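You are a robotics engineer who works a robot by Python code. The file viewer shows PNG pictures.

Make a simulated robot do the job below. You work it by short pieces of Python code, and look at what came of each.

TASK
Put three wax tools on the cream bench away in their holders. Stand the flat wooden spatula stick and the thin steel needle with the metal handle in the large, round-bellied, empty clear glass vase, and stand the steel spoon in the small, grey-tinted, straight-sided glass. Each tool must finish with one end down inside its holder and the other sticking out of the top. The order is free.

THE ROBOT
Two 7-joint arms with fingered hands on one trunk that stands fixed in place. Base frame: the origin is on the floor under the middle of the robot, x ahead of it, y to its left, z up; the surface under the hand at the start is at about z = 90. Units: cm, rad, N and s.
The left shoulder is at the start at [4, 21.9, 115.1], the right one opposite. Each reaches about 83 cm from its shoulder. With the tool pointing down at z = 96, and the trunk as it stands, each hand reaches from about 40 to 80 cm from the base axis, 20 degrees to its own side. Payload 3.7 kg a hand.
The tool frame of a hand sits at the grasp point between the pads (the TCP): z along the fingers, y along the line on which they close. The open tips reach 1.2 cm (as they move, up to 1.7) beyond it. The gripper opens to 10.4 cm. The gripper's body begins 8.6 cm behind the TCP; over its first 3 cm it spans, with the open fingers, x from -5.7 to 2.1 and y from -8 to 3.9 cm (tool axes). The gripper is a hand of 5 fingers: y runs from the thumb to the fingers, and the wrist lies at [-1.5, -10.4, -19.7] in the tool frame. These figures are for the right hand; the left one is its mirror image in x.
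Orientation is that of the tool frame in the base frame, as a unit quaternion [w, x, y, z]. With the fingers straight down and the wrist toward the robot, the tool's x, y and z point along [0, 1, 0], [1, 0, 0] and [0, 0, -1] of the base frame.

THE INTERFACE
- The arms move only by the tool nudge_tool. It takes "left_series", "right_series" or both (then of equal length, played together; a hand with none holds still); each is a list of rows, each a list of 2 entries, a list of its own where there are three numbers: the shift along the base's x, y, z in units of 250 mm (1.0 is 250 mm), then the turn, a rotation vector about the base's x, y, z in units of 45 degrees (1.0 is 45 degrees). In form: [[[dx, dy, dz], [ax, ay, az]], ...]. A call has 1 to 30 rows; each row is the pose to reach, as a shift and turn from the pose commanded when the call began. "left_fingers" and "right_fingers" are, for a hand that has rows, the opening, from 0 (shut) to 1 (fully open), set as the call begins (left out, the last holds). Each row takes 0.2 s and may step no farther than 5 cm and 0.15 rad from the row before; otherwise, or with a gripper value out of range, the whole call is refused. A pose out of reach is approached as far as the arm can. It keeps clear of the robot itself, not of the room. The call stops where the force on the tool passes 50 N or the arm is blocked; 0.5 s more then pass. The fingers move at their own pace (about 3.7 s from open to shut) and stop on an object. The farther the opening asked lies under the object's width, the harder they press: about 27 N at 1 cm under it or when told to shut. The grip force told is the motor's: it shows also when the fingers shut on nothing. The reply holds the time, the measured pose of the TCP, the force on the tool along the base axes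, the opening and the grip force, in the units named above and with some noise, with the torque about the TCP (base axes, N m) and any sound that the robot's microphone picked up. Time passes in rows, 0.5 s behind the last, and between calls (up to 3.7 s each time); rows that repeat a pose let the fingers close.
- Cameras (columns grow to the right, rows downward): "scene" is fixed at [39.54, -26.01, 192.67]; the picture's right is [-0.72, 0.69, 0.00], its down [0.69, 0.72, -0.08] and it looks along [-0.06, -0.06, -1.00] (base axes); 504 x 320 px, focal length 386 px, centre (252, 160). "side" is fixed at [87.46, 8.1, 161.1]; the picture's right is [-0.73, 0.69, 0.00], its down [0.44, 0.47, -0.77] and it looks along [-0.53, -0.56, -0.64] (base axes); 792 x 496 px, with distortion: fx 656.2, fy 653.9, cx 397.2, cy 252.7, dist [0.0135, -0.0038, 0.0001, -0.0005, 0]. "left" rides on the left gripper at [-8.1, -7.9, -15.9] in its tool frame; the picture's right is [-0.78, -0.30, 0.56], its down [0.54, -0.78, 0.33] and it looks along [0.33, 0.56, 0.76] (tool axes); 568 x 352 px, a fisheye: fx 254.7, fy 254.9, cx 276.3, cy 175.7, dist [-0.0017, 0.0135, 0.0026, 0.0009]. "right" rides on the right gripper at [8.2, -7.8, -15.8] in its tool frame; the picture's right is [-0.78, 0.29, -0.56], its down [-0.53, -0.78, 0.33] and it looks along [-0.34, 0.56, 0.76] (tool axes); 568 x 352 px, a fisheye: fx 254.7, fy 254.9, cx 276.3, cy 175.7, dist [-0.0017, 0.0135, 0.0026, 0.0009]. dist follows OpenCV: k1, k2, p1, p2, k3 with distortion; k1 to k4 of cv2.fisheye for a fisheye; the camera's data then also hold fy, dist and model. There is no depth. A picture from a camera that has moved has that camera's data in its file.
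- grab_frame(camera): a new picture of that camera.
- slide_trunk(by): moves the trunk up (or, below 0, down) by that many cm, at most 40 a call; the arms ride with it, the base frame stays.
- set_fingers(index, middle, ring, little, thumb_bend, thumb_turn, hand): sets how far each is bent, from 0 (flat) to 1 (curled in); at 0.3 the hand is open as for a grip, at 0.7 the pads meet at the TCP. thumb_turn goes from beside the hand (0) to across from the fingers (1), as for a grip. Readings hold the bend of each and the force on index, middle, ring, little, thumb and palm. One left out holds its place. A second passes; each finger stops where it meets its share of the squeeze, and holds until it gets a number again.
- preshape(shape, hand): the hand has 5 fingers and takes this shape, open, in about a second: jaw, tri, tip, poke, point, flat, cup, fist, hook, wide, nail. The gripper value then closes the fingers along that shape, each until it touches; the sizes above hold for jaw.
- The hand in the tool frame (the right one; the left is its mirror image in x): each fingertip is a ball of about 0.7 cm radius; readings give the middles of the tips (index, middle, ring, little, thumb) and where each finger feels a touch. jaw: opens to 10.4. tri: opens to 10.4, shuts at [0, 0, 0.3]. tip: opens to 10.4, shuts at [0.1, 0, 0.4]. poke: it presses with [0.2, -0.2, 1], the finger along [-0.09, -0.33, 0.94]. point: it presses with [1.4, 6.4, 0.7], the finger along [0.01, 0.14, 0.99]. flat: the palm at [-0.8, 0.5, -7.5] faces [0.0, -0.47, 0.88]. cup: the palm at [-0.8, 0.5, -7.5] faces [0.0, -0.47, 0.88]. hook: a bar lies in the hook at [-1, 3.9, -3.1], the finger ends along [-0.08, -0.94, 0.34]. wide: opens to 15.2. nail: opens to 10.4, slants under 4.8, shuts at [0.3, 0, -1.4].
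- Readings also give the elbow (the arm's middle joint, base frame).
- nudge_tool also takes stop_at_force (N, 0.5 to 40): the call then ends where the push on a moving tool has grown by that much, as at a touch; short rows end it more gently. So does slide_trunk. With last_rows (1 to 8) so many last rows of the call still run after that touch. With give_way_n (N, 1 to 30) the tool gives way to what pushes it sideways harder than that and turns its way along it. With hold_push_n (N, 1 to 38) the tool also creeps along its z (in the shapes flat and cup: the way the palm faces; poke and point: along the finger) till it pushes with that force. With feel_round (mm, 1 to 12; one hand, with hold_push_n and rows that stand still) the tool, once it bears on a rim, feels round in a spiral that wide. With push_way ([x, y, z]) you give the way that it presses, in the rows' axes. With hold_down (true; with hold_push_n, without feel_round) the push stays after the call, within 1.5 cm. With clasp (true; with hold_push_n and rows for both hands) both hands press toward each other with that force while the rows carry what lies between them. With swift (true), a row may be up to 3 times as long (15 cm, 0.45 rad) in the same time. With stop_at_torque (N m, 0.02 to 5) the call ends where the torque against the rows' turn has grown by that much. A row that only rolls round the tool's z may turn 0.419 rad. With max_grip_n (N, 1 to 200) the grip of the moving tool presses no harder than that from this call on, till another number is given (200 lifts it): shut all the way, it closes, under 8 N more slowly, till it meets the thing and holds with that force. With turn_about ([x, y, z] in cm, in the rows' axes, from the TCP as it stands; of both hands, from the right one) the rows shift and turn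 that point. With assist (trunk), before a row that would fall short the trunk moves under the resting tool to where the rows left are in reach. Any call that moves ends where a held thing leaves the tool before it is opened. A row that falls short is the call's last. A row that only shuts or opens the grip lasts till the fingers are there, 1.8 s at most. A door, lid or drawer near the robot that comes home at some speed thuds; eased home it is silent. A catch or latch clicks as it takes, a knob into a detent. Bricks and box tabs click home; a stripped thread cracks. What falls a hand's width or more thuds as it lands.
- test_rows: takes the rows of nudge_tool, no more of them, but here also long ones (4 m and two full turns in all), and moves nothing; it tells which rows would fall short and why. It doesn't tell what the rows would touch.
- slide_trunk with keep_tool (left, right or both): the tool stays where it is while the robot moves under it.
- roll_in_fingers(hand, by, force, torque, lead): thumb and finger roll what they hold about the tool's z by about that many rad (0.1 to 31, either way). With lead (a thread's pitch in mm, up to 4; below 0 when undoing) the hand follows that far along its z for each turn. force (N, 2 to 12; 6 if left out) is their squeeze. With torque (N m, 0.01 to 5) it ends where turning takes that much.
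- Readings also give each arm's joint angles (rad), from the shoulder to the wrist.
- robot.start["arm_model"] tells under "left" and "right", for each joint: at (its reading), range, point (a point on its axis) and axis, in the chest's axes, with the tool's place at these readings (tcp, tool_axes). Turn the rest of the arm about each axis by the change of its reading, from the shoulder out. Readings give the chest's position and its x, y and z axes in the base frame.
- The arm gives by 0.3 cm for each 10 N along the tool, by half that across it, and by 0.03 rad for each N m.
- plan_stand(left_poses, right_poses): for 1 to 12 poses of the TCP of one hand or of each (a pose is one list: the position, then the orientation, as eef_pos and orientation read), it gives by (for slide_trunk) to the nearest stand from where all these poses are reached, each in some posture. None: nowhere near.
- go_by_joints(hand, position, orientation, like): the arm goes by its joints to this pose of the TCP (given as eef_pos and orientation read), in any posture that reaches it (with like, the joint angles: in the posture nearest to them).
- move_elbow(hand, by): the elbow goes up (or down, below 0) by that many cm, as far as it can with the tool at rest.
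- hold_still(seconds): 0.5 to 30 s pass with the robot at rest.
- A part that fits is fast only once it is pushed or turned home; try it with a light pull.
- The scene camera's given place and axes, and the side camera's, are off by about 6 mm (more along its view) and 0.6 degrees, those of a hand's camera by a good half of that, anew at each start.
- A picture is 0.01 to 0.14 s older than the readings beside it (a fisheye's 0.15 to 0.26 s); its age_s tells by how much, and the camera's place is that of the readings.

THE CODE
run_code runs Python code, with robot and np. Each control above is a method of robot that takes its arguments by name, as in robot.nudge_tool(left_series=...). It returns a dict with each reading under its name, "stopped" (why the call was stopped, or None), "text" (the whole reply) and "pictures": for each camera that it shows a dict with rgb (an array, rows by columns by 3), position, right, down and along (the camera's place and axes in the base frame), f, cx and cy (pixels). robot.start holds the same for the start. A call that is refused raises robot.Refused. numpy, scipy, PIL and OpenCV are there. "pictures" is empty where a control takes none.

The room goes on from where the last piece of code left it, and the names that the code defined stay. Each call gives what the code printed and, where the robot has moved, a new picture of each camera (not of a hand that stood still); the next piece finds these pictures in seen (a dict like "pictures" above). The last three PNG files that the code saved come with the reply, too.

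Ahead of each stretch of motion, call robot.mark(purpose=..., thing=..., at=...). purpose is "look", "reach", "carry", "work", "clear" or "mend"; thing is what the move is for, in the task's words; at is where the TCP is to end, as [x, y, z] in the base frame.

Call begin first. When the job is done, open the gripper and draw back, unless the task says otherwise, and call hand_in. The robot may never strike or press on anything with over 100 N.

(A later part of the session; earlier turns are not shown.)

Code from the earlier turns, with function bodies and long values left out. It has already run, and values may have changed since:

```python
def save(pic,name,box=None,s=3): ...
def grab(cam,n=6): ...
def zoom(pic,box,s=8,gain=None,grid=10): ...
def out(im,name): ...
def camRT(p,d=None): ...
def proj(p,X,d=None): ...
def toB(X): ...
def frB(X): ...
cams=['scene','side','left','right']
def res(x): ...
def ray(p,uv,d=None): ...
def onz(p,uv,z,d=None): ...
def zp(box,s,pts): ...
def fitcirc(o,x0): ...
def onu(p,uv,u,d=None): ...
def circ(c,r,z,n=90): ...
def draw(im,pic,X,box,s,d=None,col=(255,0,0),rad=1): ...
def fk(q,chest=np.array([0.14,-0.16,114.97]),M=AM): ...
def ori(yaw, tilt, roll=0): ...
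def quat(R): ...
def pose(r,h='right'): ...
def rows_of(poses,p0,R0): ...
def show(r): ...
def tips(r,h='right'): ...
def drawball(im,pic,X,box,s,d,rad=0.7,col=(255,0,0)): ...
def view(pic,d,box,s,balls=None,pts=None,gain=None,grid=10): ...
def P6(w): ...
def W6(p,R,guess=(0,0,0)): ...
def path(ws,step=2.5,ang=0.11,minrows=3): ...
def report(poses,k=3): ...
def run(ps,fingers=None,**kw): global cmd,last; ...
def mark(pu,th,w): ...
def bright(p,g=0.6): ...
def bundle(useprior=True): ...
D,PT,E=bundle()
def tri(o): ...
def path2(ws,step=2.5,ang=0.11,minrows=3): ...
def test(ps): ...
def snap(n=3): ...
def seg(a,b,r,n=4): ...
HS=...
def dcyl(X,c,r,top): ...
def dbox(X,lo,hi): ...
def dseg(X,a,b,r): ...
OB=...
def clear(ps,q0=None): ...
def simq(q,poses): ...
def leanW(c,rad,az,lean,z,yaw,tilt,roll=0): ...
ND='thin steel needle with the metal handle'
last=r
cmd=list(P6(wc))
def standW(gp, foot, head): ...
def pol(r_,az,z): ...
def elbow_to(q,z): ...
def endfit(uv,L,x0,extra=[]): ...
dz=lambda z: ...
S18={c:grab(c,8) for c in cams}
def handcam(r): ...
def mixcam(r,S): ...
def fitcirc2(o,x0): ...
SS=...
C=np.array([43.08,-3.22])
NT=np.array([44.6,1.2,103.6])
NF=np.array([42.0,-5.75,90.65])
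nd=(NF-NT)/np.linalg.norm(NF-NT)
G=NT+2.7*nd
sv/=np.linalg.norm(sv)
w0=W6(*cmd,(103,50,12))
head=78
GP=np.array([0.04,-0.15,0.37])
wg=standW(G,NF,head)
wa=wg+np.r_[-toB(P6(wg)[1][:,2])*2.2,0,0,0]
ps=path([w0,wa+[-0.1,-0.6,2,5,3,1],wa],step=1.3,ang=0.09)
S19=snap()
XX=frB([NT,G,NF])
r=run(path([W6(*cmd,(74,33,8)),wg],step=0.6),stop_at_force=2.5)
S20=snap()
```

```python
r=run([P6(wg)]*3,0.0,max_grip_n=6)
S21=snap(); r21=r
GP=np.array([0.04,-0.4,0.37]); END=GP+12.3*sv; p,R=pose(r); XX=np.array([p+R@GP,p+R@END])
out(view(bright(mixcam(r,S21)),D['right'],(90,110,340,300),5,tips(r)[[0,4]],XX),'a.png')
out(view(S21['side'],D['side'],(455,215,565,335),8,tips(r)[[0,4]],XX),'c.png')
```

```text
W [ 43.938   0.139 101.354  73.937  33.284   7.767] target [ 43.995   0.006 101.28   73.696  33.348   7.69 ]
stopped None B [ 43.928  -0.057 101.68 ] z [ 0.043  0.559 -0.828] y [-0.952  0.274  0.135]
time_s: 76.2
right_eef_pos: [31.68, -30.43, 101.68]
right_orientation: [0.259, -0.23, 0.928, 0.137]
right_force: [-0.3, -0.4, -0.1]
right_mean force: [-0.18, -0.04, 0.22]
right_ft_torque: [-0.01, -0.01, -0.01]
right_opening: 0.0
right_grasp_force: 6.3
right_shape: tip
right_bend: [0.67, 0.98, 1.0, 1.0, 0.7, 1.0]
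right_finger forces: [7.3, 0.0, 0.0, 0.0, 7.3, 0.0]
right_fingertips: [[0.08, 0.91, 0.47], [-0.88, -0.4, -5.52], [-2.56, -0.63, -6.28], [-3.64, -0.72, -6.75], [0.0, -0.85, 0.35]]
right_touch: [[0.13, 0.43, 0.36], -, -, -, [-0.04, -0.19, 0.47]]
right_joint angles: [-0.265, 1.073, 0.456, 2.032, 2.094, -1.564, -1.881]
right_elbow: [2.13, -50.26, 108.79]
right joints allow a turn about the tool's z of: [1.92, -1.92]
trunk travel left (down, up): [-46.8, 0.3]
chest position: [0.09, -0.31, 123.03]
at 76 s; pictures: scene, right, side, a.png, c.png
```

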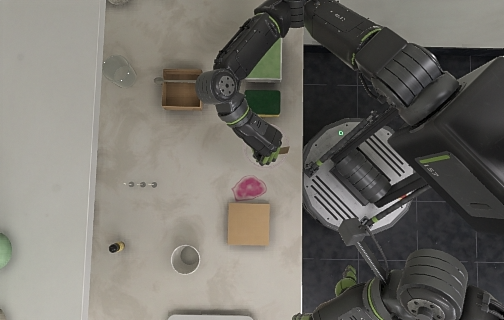

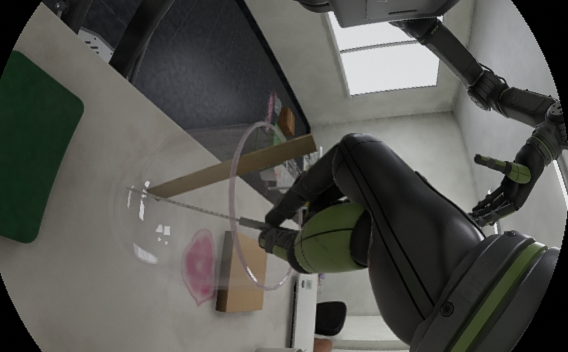

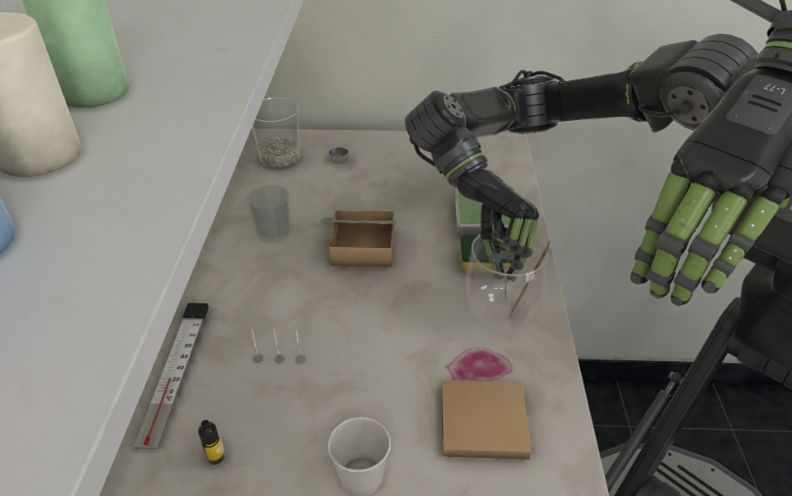

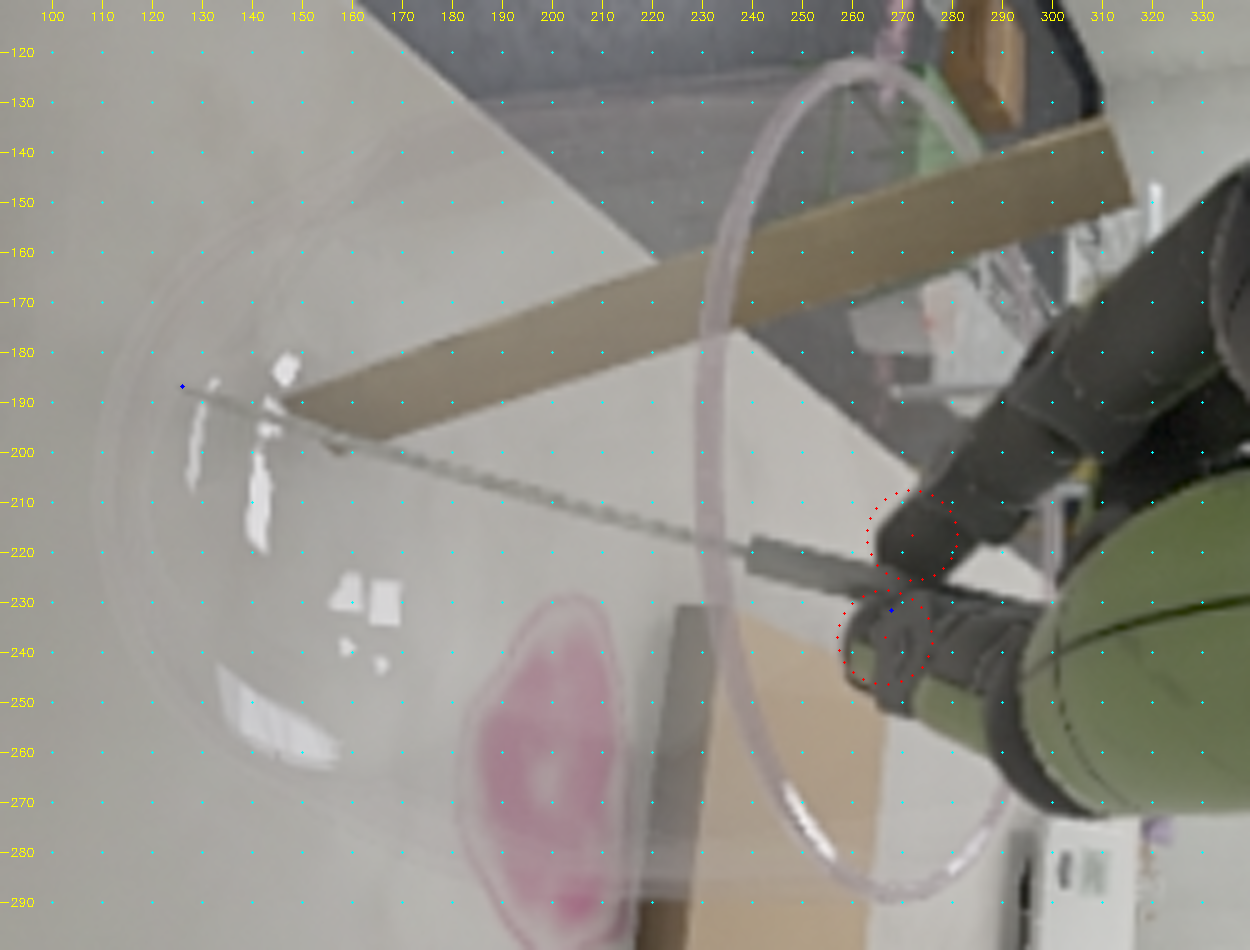

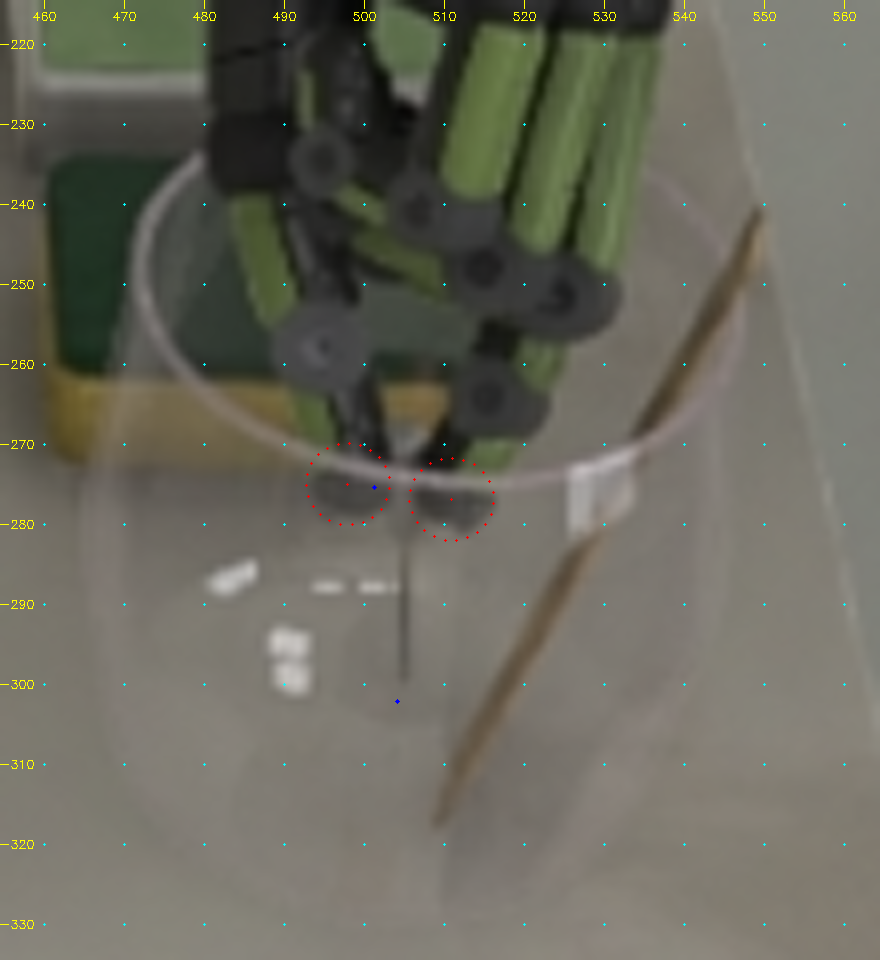

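```python
GP=np.array([0.05,0.07,0.4]); END=R.T@(frB(NF)-p); LL=np.linalg.norm(END-GP); print(END,LL)
def standW2(rg,az,foot,head):
    gp=pol(rg,az,0); gp[2]=foot[2]+np.sqrt(np.linalg.norm(END-GP)**2-np.sum((gp[:2]-np.array(foot[:2]))**2)); return standW(gp,foot,head)
w1=standW2(3.05,72,(42.6,-5.3,91.2),78); w2=standW2(3.3,71,(43.9,-3.4,91.3),78); w3=standW2(3.55,70,pol(2.1,68,91.15),78)
wf=standW2(3.55,70,pol(2.2,70,90.6),78)
ps=path([wg,w1,w2,w3],step=0.5,ang=0.05); clear(ps+[P6(wf)]); print(len(ps),wf)
mark('mend',ND,wf)
r=run(ps,stop_at_force=3)
S22=snap(); S22['left']=grab('left',4); r22=r; p,R=pose(r); XX=np.array([p+R@GP,p+R@END,frB([*C,90.55])]); print(toB(XX),toB(r['right_elbow']))
out(view(bright(mixcam(r,S22)),D['right'],(90,110,340,300),5,tips(r)[[0,4]],XX),'a.png')
out(np.hstack([view(S22['side'],D['side'],(455,215,565,335),7,tips(r)[[0,4]],XX,gain=1.8),view(S22['left'],D['left'],(484,195,568,279),10,tips(r)[[0,4]],XX,gain=1.8)]),'c.png')
```

```text
[11.037 -1.217  5.872] 12.3417010133193
{'vase': (0.4, 'thumb', 10), 'spat': (1.2, 'index', 0), 'green': (4.6, 'elbow', 11), 'bench': (4.7, 'elbow', 12)}
 qmin [-0.356  0.759  0.484  2.03   2.051 -1.594 -2.189] qmax [-0.283  1.057  0.705  2.111  2.104 -1.573 -1.893] elbow end [ 29.322 -33.71  101.732]
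12 [ 44.366   0.096 102.896  74.39   57.226   6.502]
W [ 44.331   0.132 103.567  74.361  56.838   6.165] target [ 44.366   0.096 103.434  74.341  56.725   6.198]
stopped None B [ 44.272  -0.171 103.79 ] z [ 0.169  0.822 -0.544] y [-0.957  0.268  0.107]
time_s: 78.9
right_eef_pos: [31.85, -30.75, 103.79]
right_orientation: [0.446, -0.207, 0.854, 0.171]
right_force: [1.0, -0.7, -0.5]
right_ft_torque: [-0.01, 0.03, 0.0]
right_opening: 0.07
right_grasp_force: 3.2
right_shape: tip
right_bend: [0.7, 0.97, 0.99, 1.0, 0.71, 1.0]
right_finger forces: [0.0, 0.0, 0.0, 0.0, 0.1, 0.0]
right_fingertips: [[0.03, 0.63, 0.38], [-0.89, -0.34, -5.41], [-2.49, -0.57, -6.14], [-3.73, -0.72, -6.66], [0.01, -0.51, 0.2]]
right_joint angles: [-0.349, 0.773, 0.702, 2.077, 2.101, -1.585, -2.161]
right_elbow: [-2.14, -45.01, 102.13]
right joints allow a turn about the tool's z of: [2.094, -1.571]
trunk travel left (down, up): [-46.8, 0.3]
chest position: [0.03, -0.22, 123.17]
[[ 44.261   0.152 103.538]
 [ 43.847  -1.216  91.28 ]
 [ 43.081  -3.22   90.55 ]] [ 29.593 -33.982 102.13 ]
at 79 s; pictures: scene, right, side, a.png, c.png
```

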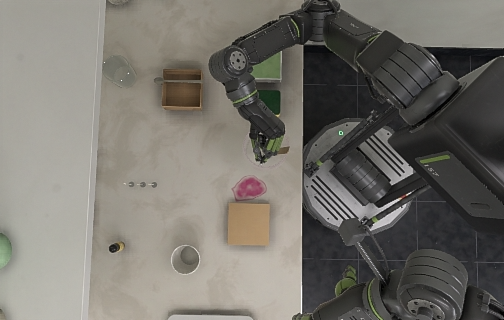

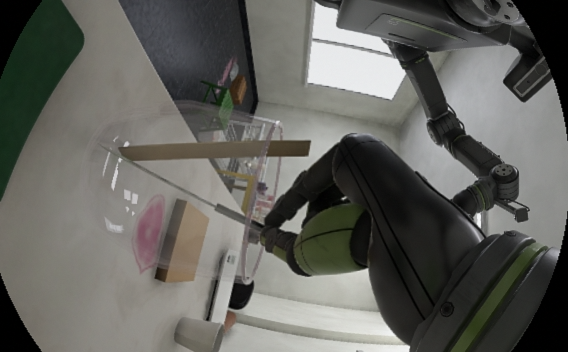

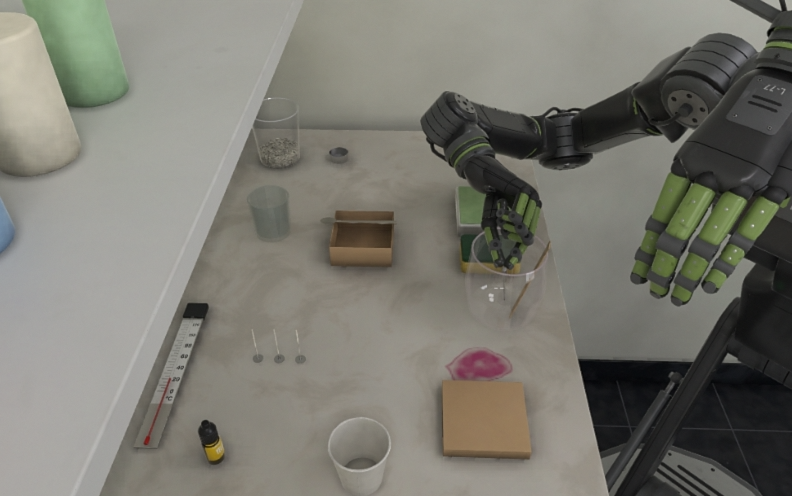

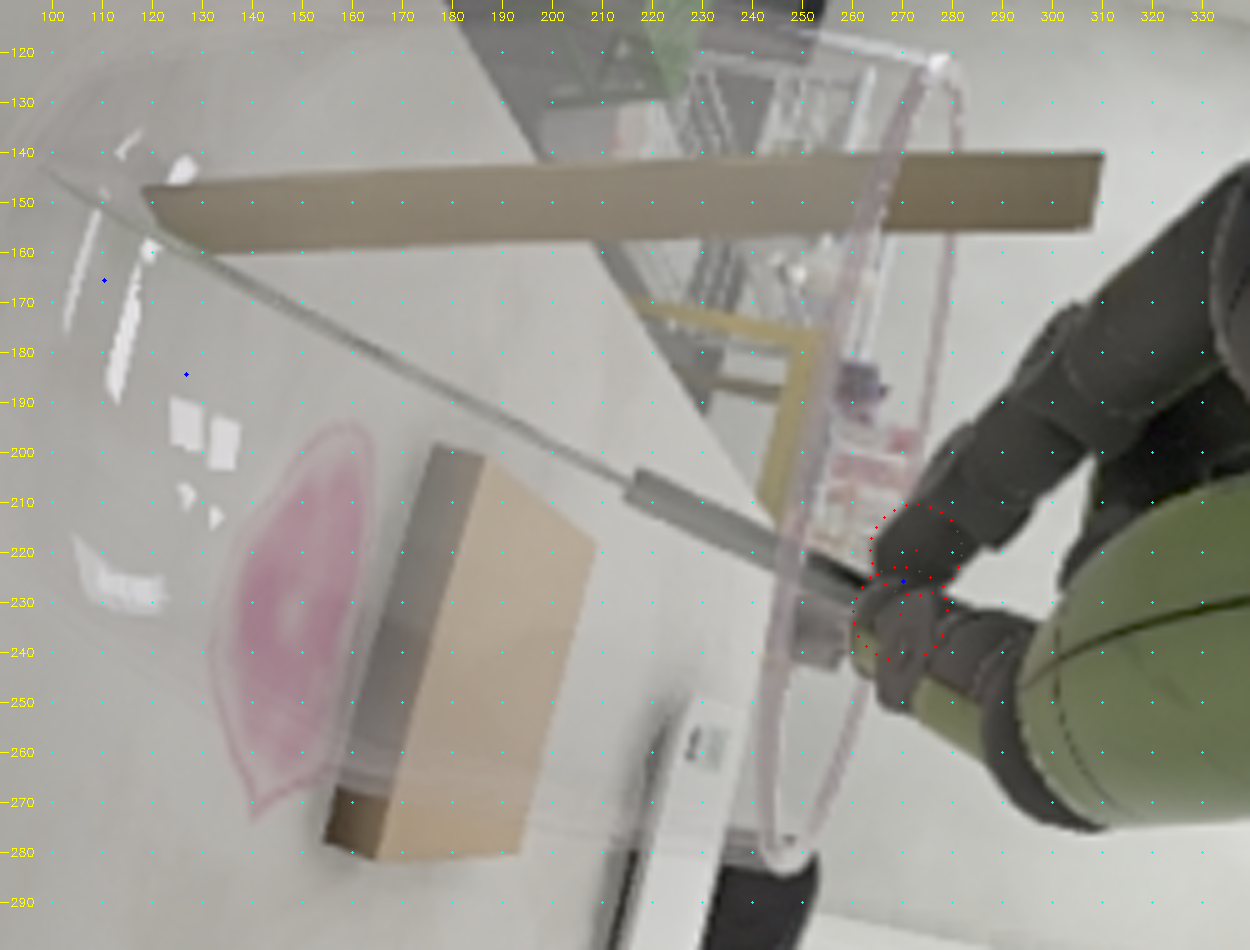

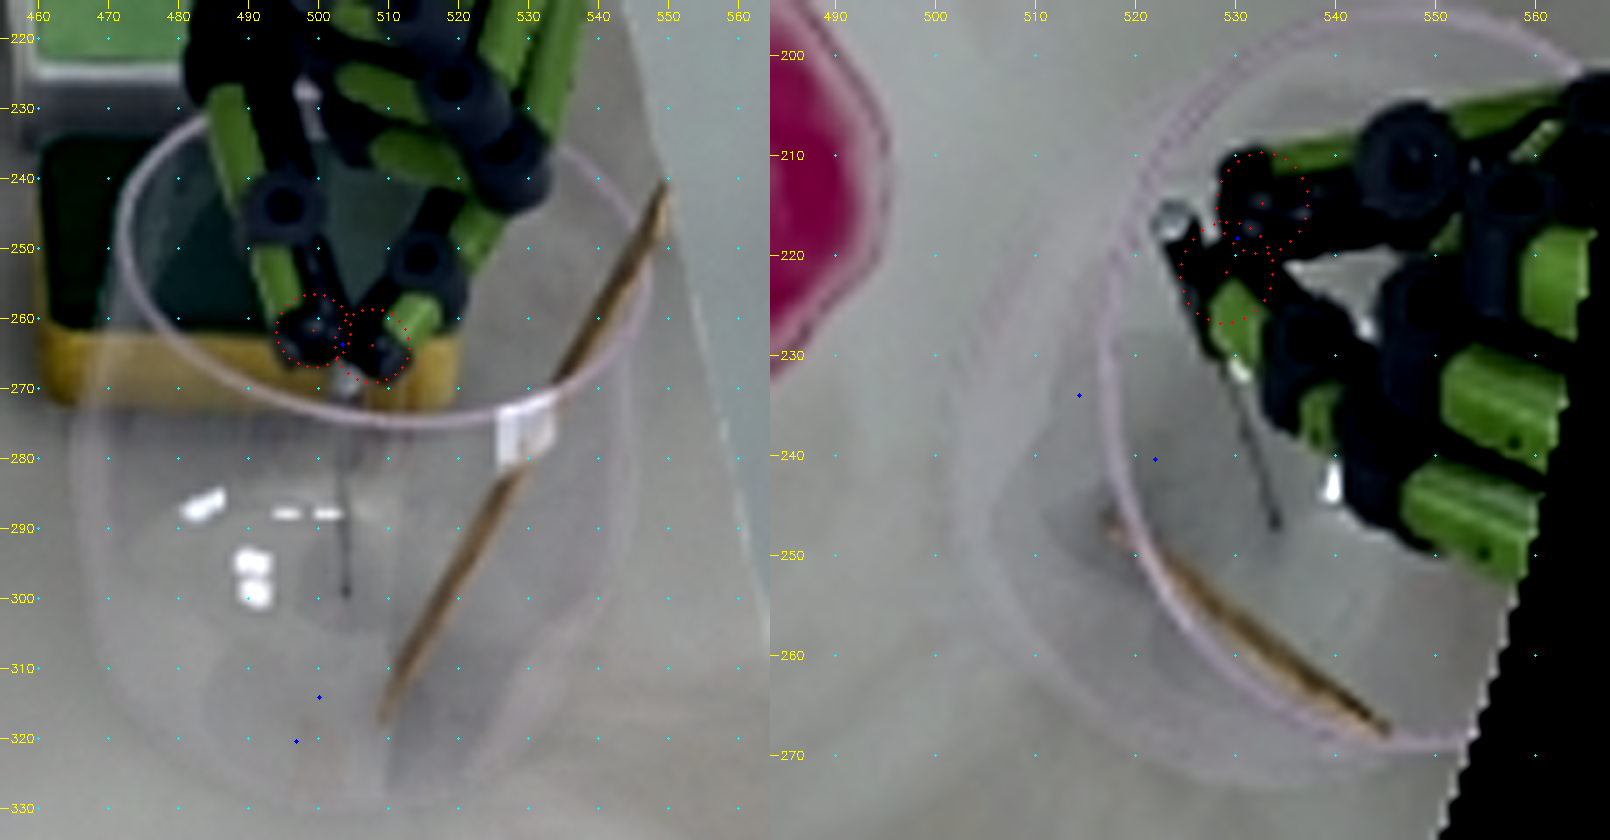

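```python
HSopen=dict(HS)
HS['index']=seg((0.05,0.6,0.38),(0.1,1.45,-1.2),.68,3)+seg((0.1,1.45,-1.2),(0.5,2.7,-3.6),.88,3)+seg((0.5,2.7,-3.6),(1.1,2.8,-7.5),1.05,3)
HS['thumb']=seg((0,-0.6,0.25),(0.2,-1.3,-1),.7,2)+seg((0.3,-1.75,-1.9),(0.4,-2.9,-5.2),1.0,3)+seg((0.4,-3.0,-6.5),(0,-3.3,-9),1.6,3)
azn=73.0; dn=np.array([np.cos(np.radians(azn)),np.sin(np.radians(azn))]); C0=C+np.array([-0.05,0.02])
GV=np.array([0.03,0.0,0.3])
def pushW(th,s,tilt,off=0.76,yaw=azn+3):
    t=np.radians(th); n=np.array([np.cos(t),-np.sin(t)]); a=np.array([np.sin(t),np.cos(t)])
    A_=np.array([4.87,103.2])-0.35*n; l=(A_[1]-90.62)/a[1]; X=A_-(l-s)*a-off*n
    R=ori(yaw,tilt,1.5); P_=frB([*(C0+X[0]*dn),X[1]]); return W6(P_-R@GV,R,(yaw,tilt,0))
wc=W6(*cmd,(74,57,6))
psA=path([wc,pushW(30,12.6,44,1.45),pushW(30,10.5,31,1.15)],step=0.7,ang=0.07)
ths=np.linspace(30,14,12)
psB=[P6(pushW(t,np.interp(t,[14,30],[11.0,10.45]),np.interp(t,[14,30],[39,31]))) for t in ths]
print(len(psA)); q=clear(psA); clear(psB,q)
NT=np.array([44.37,1.27,103.6]); NF=np.array([42.2,-5.85,90.65])
print([min(round(dseg(toB(p+R@c),NT,NF,.35)-r_,2) for k,l in HS.items() for c,r_ in l) for p,R in psA+psB[:1]])
print(wc,W6(*psB[0],(75,30,0)),W6(*psB[-1],(75,30,0)))
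```

```text
9
{'vase': (0.9, 'thumb', 0), 'spat': (0.8, 'curl', 8), 'green': (4.6, 'elbow', 0), 'bench': (5.3, 'elbow', 0)}
 qmin [-0.366  0.787  0.531  2.072  2.012 -1.621 -2.157] qmax [-0.345  1.066  0.703  2.109  2.098 -1.596 -1.911] elbow end [ 35.293 -35.607 108.842]
{'vase': (1.1, 'curl', 3), 'spat': (0.7, 'curl', 0)}
 qmin [-0.335  1.007  0.509  2.085  2.008 -1.601 -1.982] qmax [-0.318  1.072  0.549  2.091  2.024 -1.575 -1.915] elbow end [ 34.573 -35.069 107.228]
[np.float64(0.03), np.float64(0.17), np.float64(0.34), np.float64(0.45), np.float64(0.48), np.float64(0.46), np.float64(0.37), np.float64(0.28), np.float64(0.22), np.float64(-0.11)]
[ 44.366   0.096 103.434  74.341  56.725   6.198] [43.559 -1.459 99.987 76.    31.     1.5  ] [ 44.008   0.009 101.421  76.     39.      1.5  ]
at 79 s; pictures: none, as the robot has not moved
```

```python
pushW.__defaults__=(0.76,azn+9)
def pw(t): return pushW(t,np.interp(t,[10,30],[11.15,10.45]),np.interp(t,[10,30],[41,31]))
psA=path([wc,pushW(30,12.6,44,1.5),pushW(30,10.5,31,1.15)],step=0.7,ang=0.07)
psB=[P6(pushW(30,10.45,31,0.95))]+[P6(pw(t)) for t in np.linspace(30,17,9)]
clear(psA+psB)
mark('mend',ND,pw(11))
r=run(psA+psB,stop_at_force=2.0)
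def lookvase():
    global SS
    SS=snap(4); SS['left']=grab('left',4); XX=frB([[*C,90.6]]+[[*(C0+k*dn),90.6] for k in (-2,-1,1,2)])
    out(view(bright(mixcam(last,SS)),D['right'],(90,110,340,300),5,tips(last)[[0,4]],XX),'a.png')
    out(np.hstack([view(SS['side'],D['side'],(455,215,565,335),7,tips(last)[[0,4]],XX,gain=1.8),view(SS['left'],D['left'],(484,195,568,279),10,tips(last)[[0,4]],XX,gain=1.8)]),'c.png')
lookvase()
```

```text
{'vase': (0.9, 'thumb', 0), 'spat': (0.9, 'curl', 12), 'green': (4.5, 'elbow', 0), 'bench': (5.4, 'elbow', 0)}
 qmin [-0.347  0.789  0.425  2.036  2.045 -1.672 -2.167] qmax [-0.252  1.113  0.697  2.063  2.105 -1.603 -1.993] elbow end [ 36.208 -34.61  108.43 ]
W [ 43.747  -0.022 101.357  82.268  37.59    1.514] target [ 43.95   -0.161 101.213  82.     37.5     1.5  ]
stopped None B [ 43.726  -0.237 101.67 ] z [ 0.061  0.607 -0.792] y [-0.991  0.134  0.026]
time_s: 83.3
right_eef_pos: [31.41, -30.42, 101.67]
right_orientation: [0.3, -0.308, 0.895, 0.118]
right_force: [-0.1, -0.7, -0.2]
right_ft_torque: [0.01, 0.04, 0.0]
right_opening: 0.0
right_grasp_force: 2.9
right_shape: tip
right_bend: [0.7, 0.97, 0.99, 1.0, 0.7, 1.0]
right_finger forces: [0.1, 0.0, 0.0, 0.0, 0.0, 0.1]
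right_fingertips: [[0.03, 0.63, 0.38], [-0.89, -0.34, -5.41], [-2.49, -0.57, -6.14], [-3.73, -0.72, -6.66], [-0.02, -0.44, 0.37]]
right_joint angles: [-0.251, 1.07, 0.452, 2.051, 2.065, -1.613, -2.04]
right_elbow: [2.0, -50.21, 108.53]
right joints allow a turn about the tool's z of: [2.094, -1.745]
trunk travel left (down, up): [-46.8, 0.3]
chest position: [0.06, -0.24, 123.17]
at 83 s; pictures: scene, right, side, a.png, c.png
```

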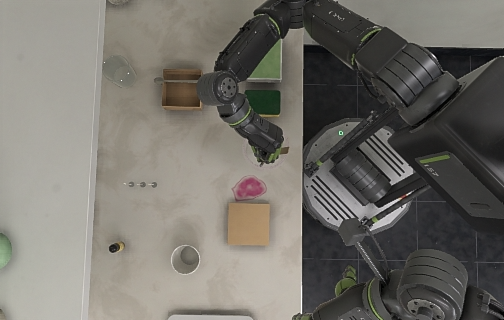

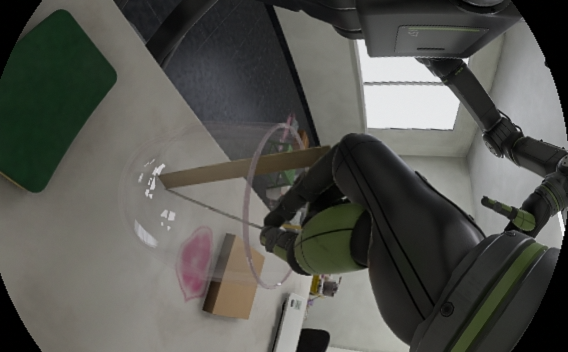

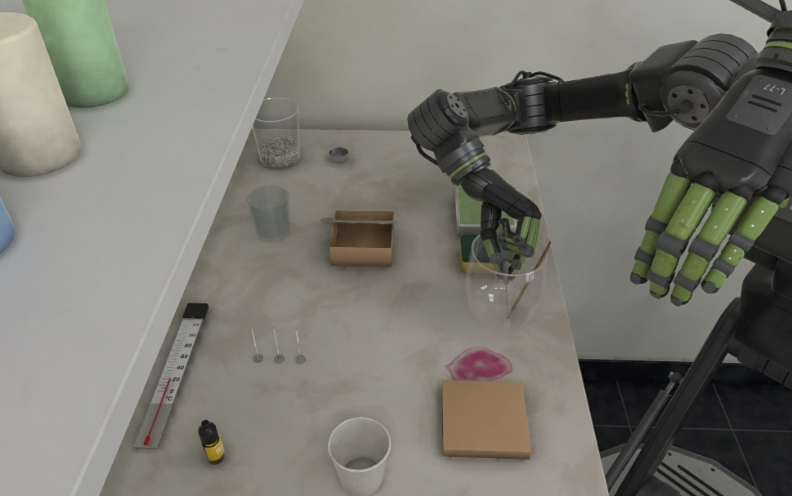

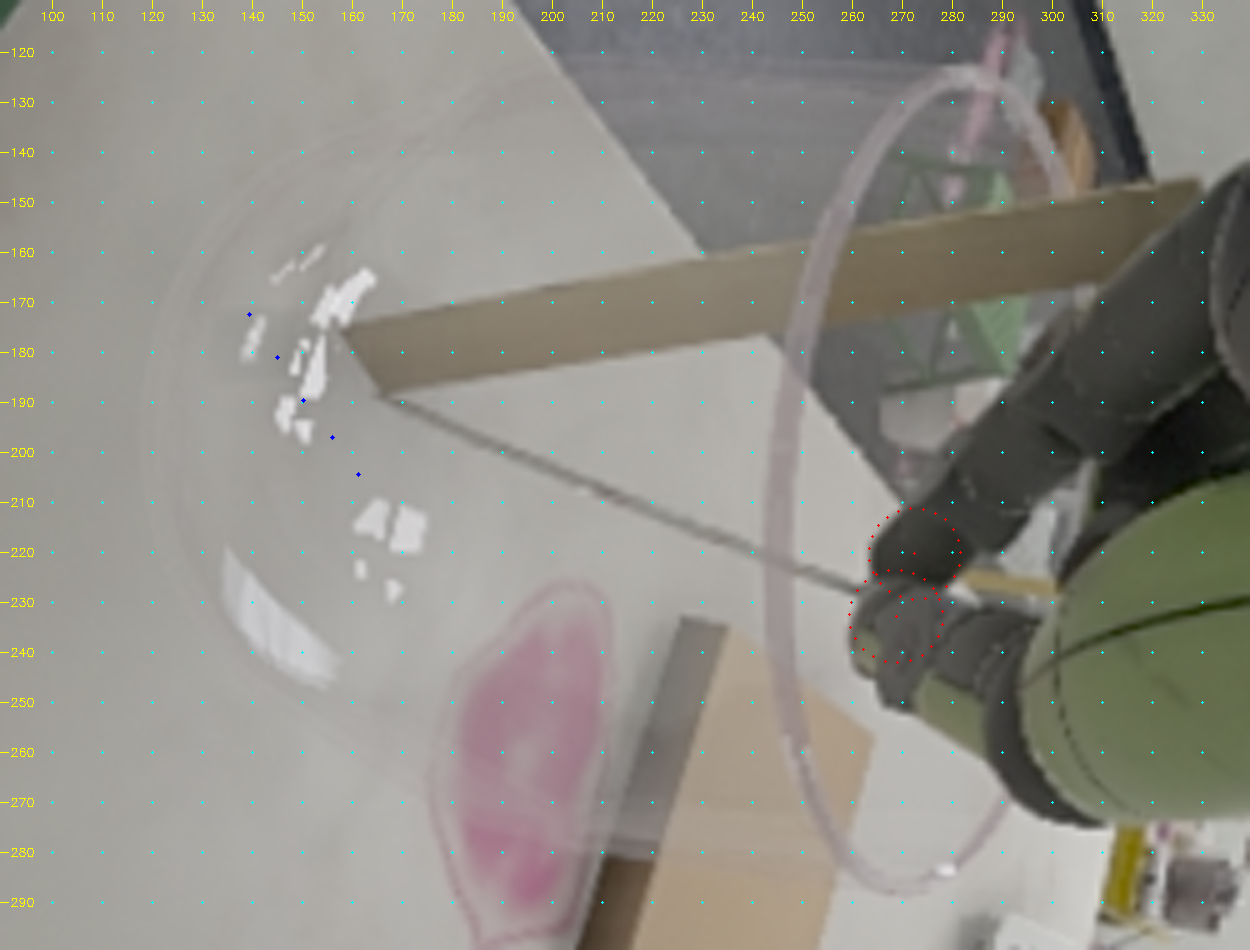

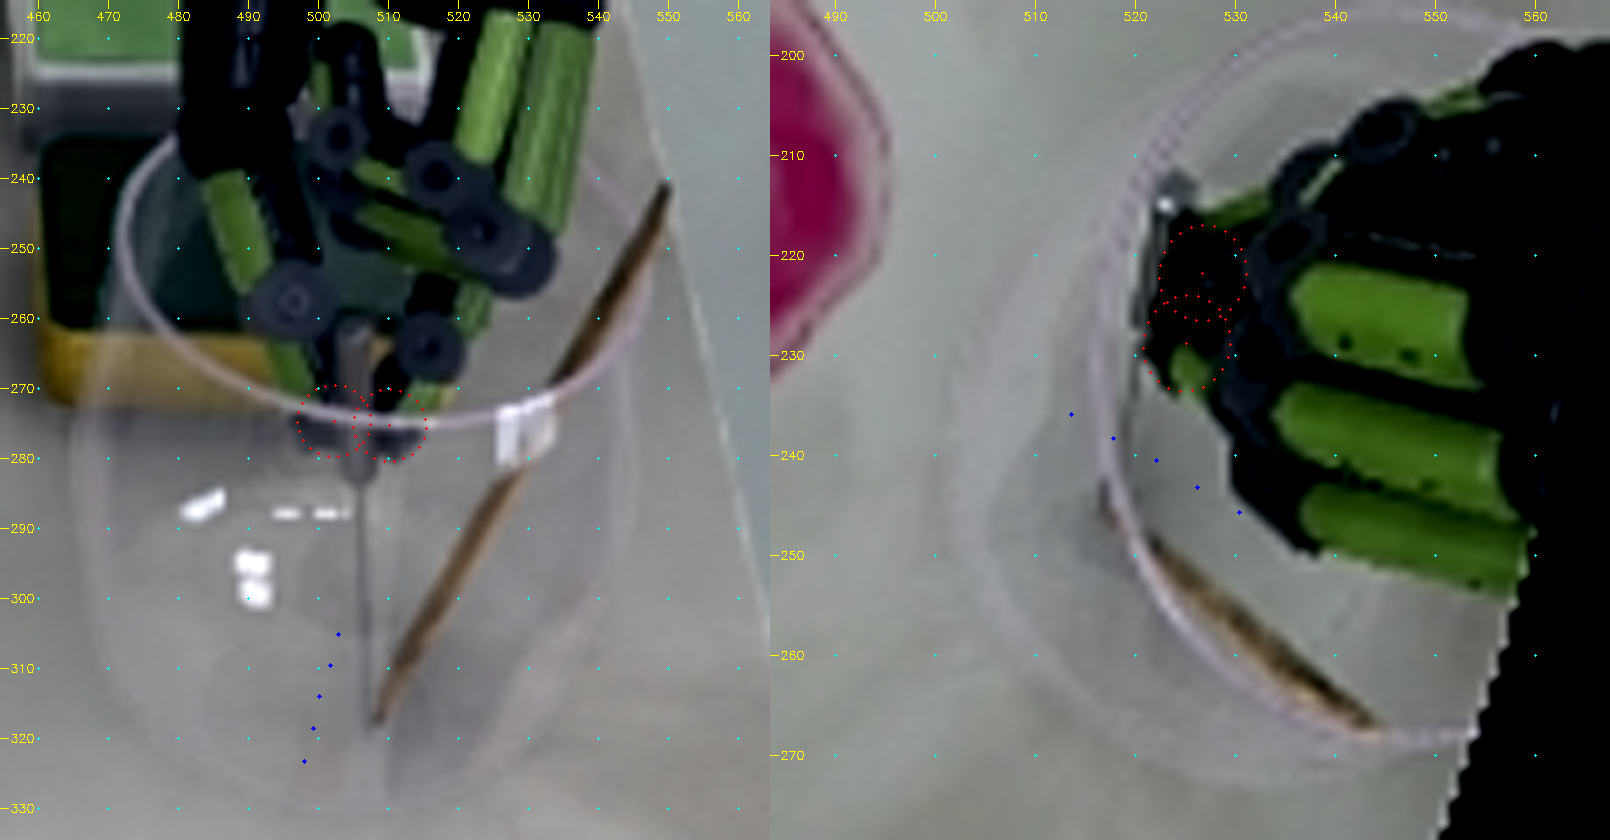

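```python
S23={c:grab(c,8) for c in cams}; r23=last
out(view(S23['right'],D['right'],(130,155,200,215),14,gain=3),'a.png')
out(np.hstack([view(S23['side'],D['side'],(485,250,535,330),11,gain=2.5),view(S18['side'],D['side'],(485,250,535,330),11,gain=2.5)]),'b.png')
out(np.hstack([view(S23['scene'],D['scene'],(238,125,294,175),14,gain=2.5),view(S18['scene'],D['scene'],(238,125,294,175),14,gain=2.5)]),'c.png')
```

```text
at 83 s; pictures: a.png, b.png, c.png
```

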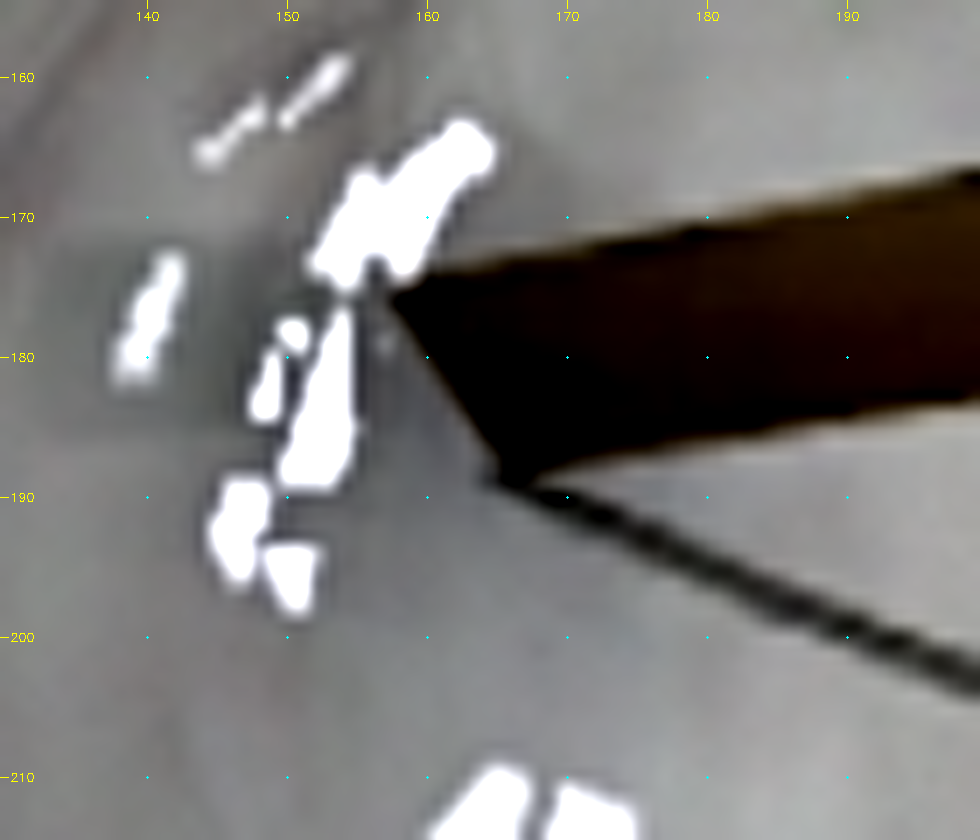

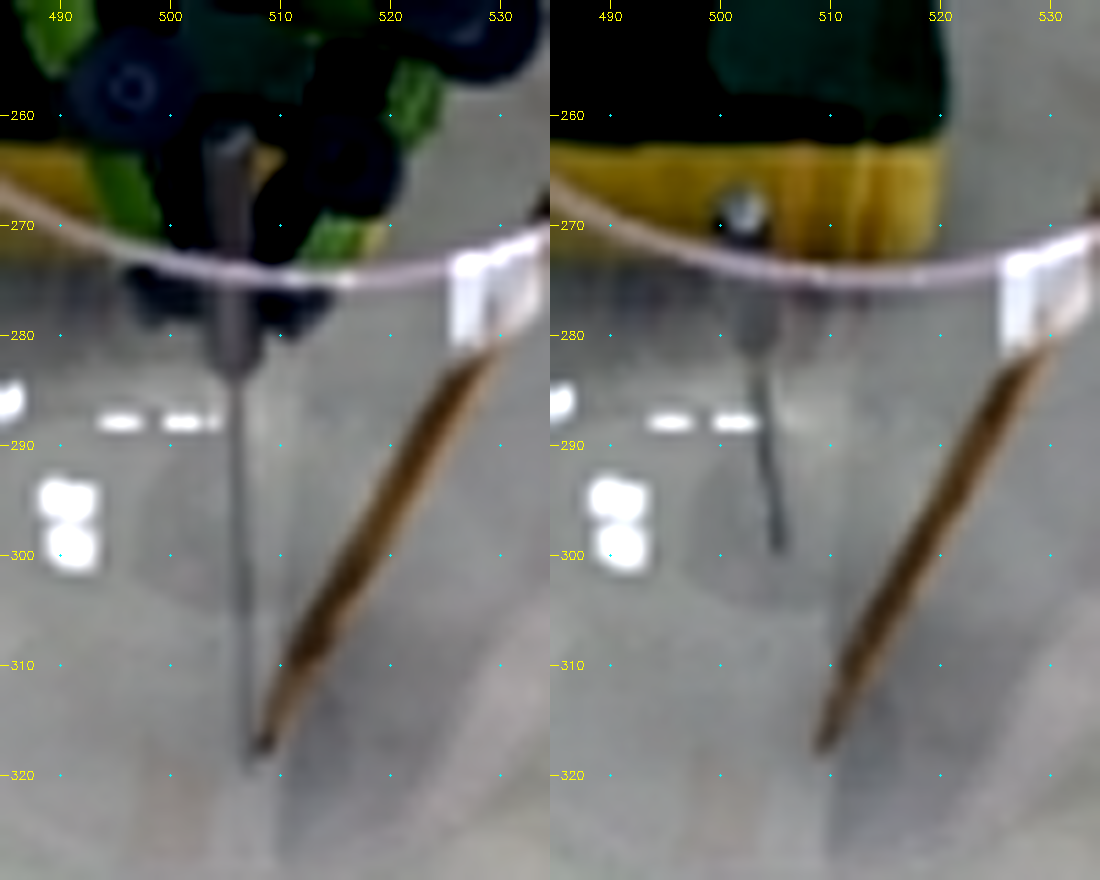

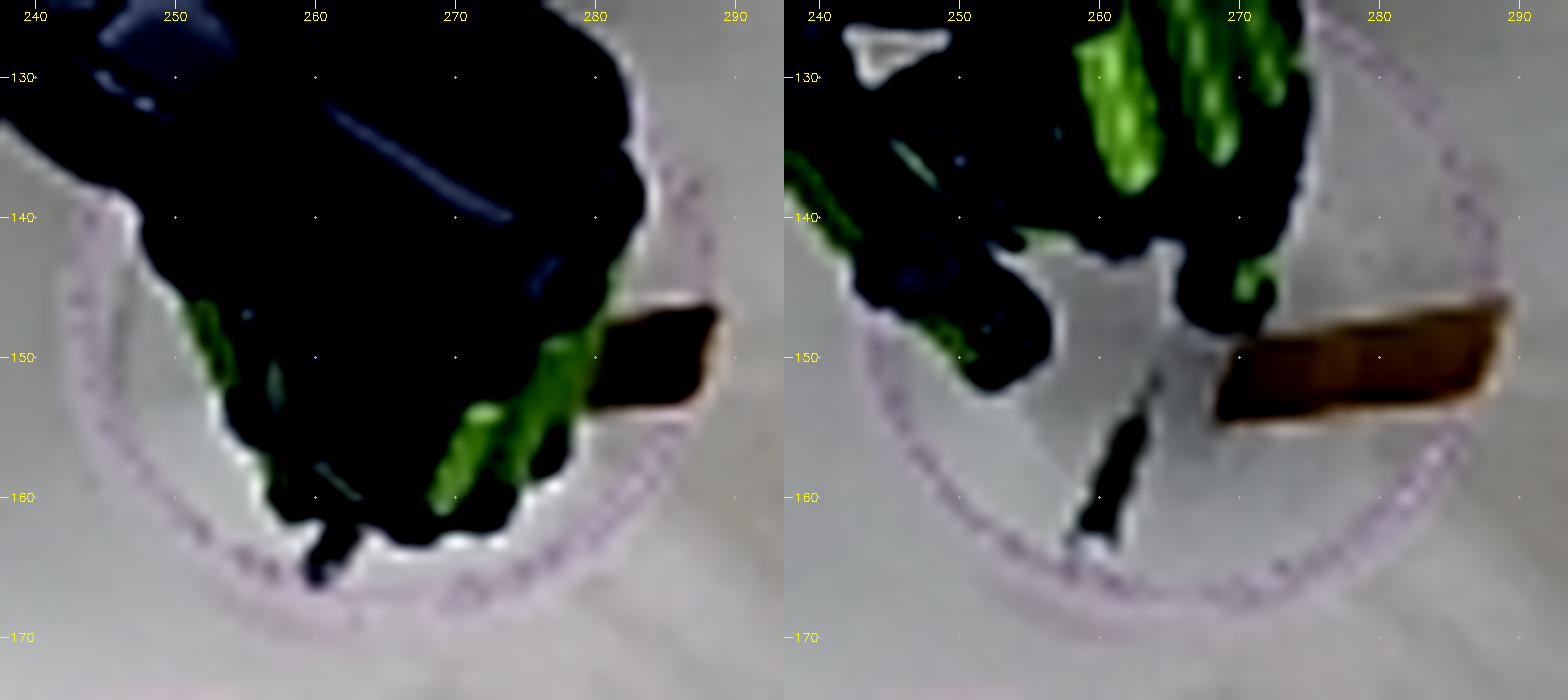

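```python
wc=W6(*cmd,(82,37,1))
r=run([P6(wc+np.array([0.32,0.08,0.32,0,0,0])*k) for k in (0.25,0.5,0.75,1,1)],stop_at_force=2.0)
def lookvase():
    global SS
    SS=snap(6)
    XX=frB([[*C,90.6]]+[[*(C0+k*dn),90.6] for k in (-2,-1,1,2)])
    out(view(bright(mixcam(last,SS)),D['right'],(90,110,340,300),5,tips(last)[[0,4]],XX),'a.png')
    out(np.hstack([view(SS['side'],D['side'],(480,235,560,335),8,None,XX,gain=2.2),view(SS['scene'],D['scene'],(238,125,294,175),16,gain=2.2)]),'c.png')
lookvase()
```

```text
W [ 44.204  -0.124 101.626  82.14   37.463   1.596] target [ 44.27   -0.081 101.533  82.     37.5     1.5  ]
stopped None B [ 44.183  -0.339 101.94 ] z [ 0.061  0.606 -0.793] y [-0.99   0.137  0.028]
time_s: 84.8
right_eef_pos: [31.67, -30.81, 101.94]
right_orientation: [0.299, -0.307, 0.896, 0.118]
right_force: [0.2, -0.3, -0.5]
right_ft_torque: [0.02, 0.04, -0.04]
right_opening: 0.0
right_grasp_force: 4.8
right_shape: tip
right_bend: [0.7, 0.98, 0.99, 1.0, 0.7, 1.0]
right_finger forces: [0.1, 0.0, 0.1, 0.1, 0.1, 0.0]
right_fingertips: [[0.24, 0.66, 0.33], [-0.89, -0.34, -5.41], [-2.49, -0.57, -6.14], [-3.73, -0.72, -6.66], [-0.02, -0.44, 0.37]]
right_joint angles: [-0.239, 1.08, 0.449, 2.039, 2.073, -1.618, -2.04]
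right_elbow: [2.63, -50.24, 109.11]
right joints allow a turn about the tool's z of: [2.094, -1.571]
trunk travel left (down, up): [-46.8, 0.3]
chest position: [0.06, -0.24, 123.17]
at 85 s; pictures: scene, right, side, a.png, c.png
```

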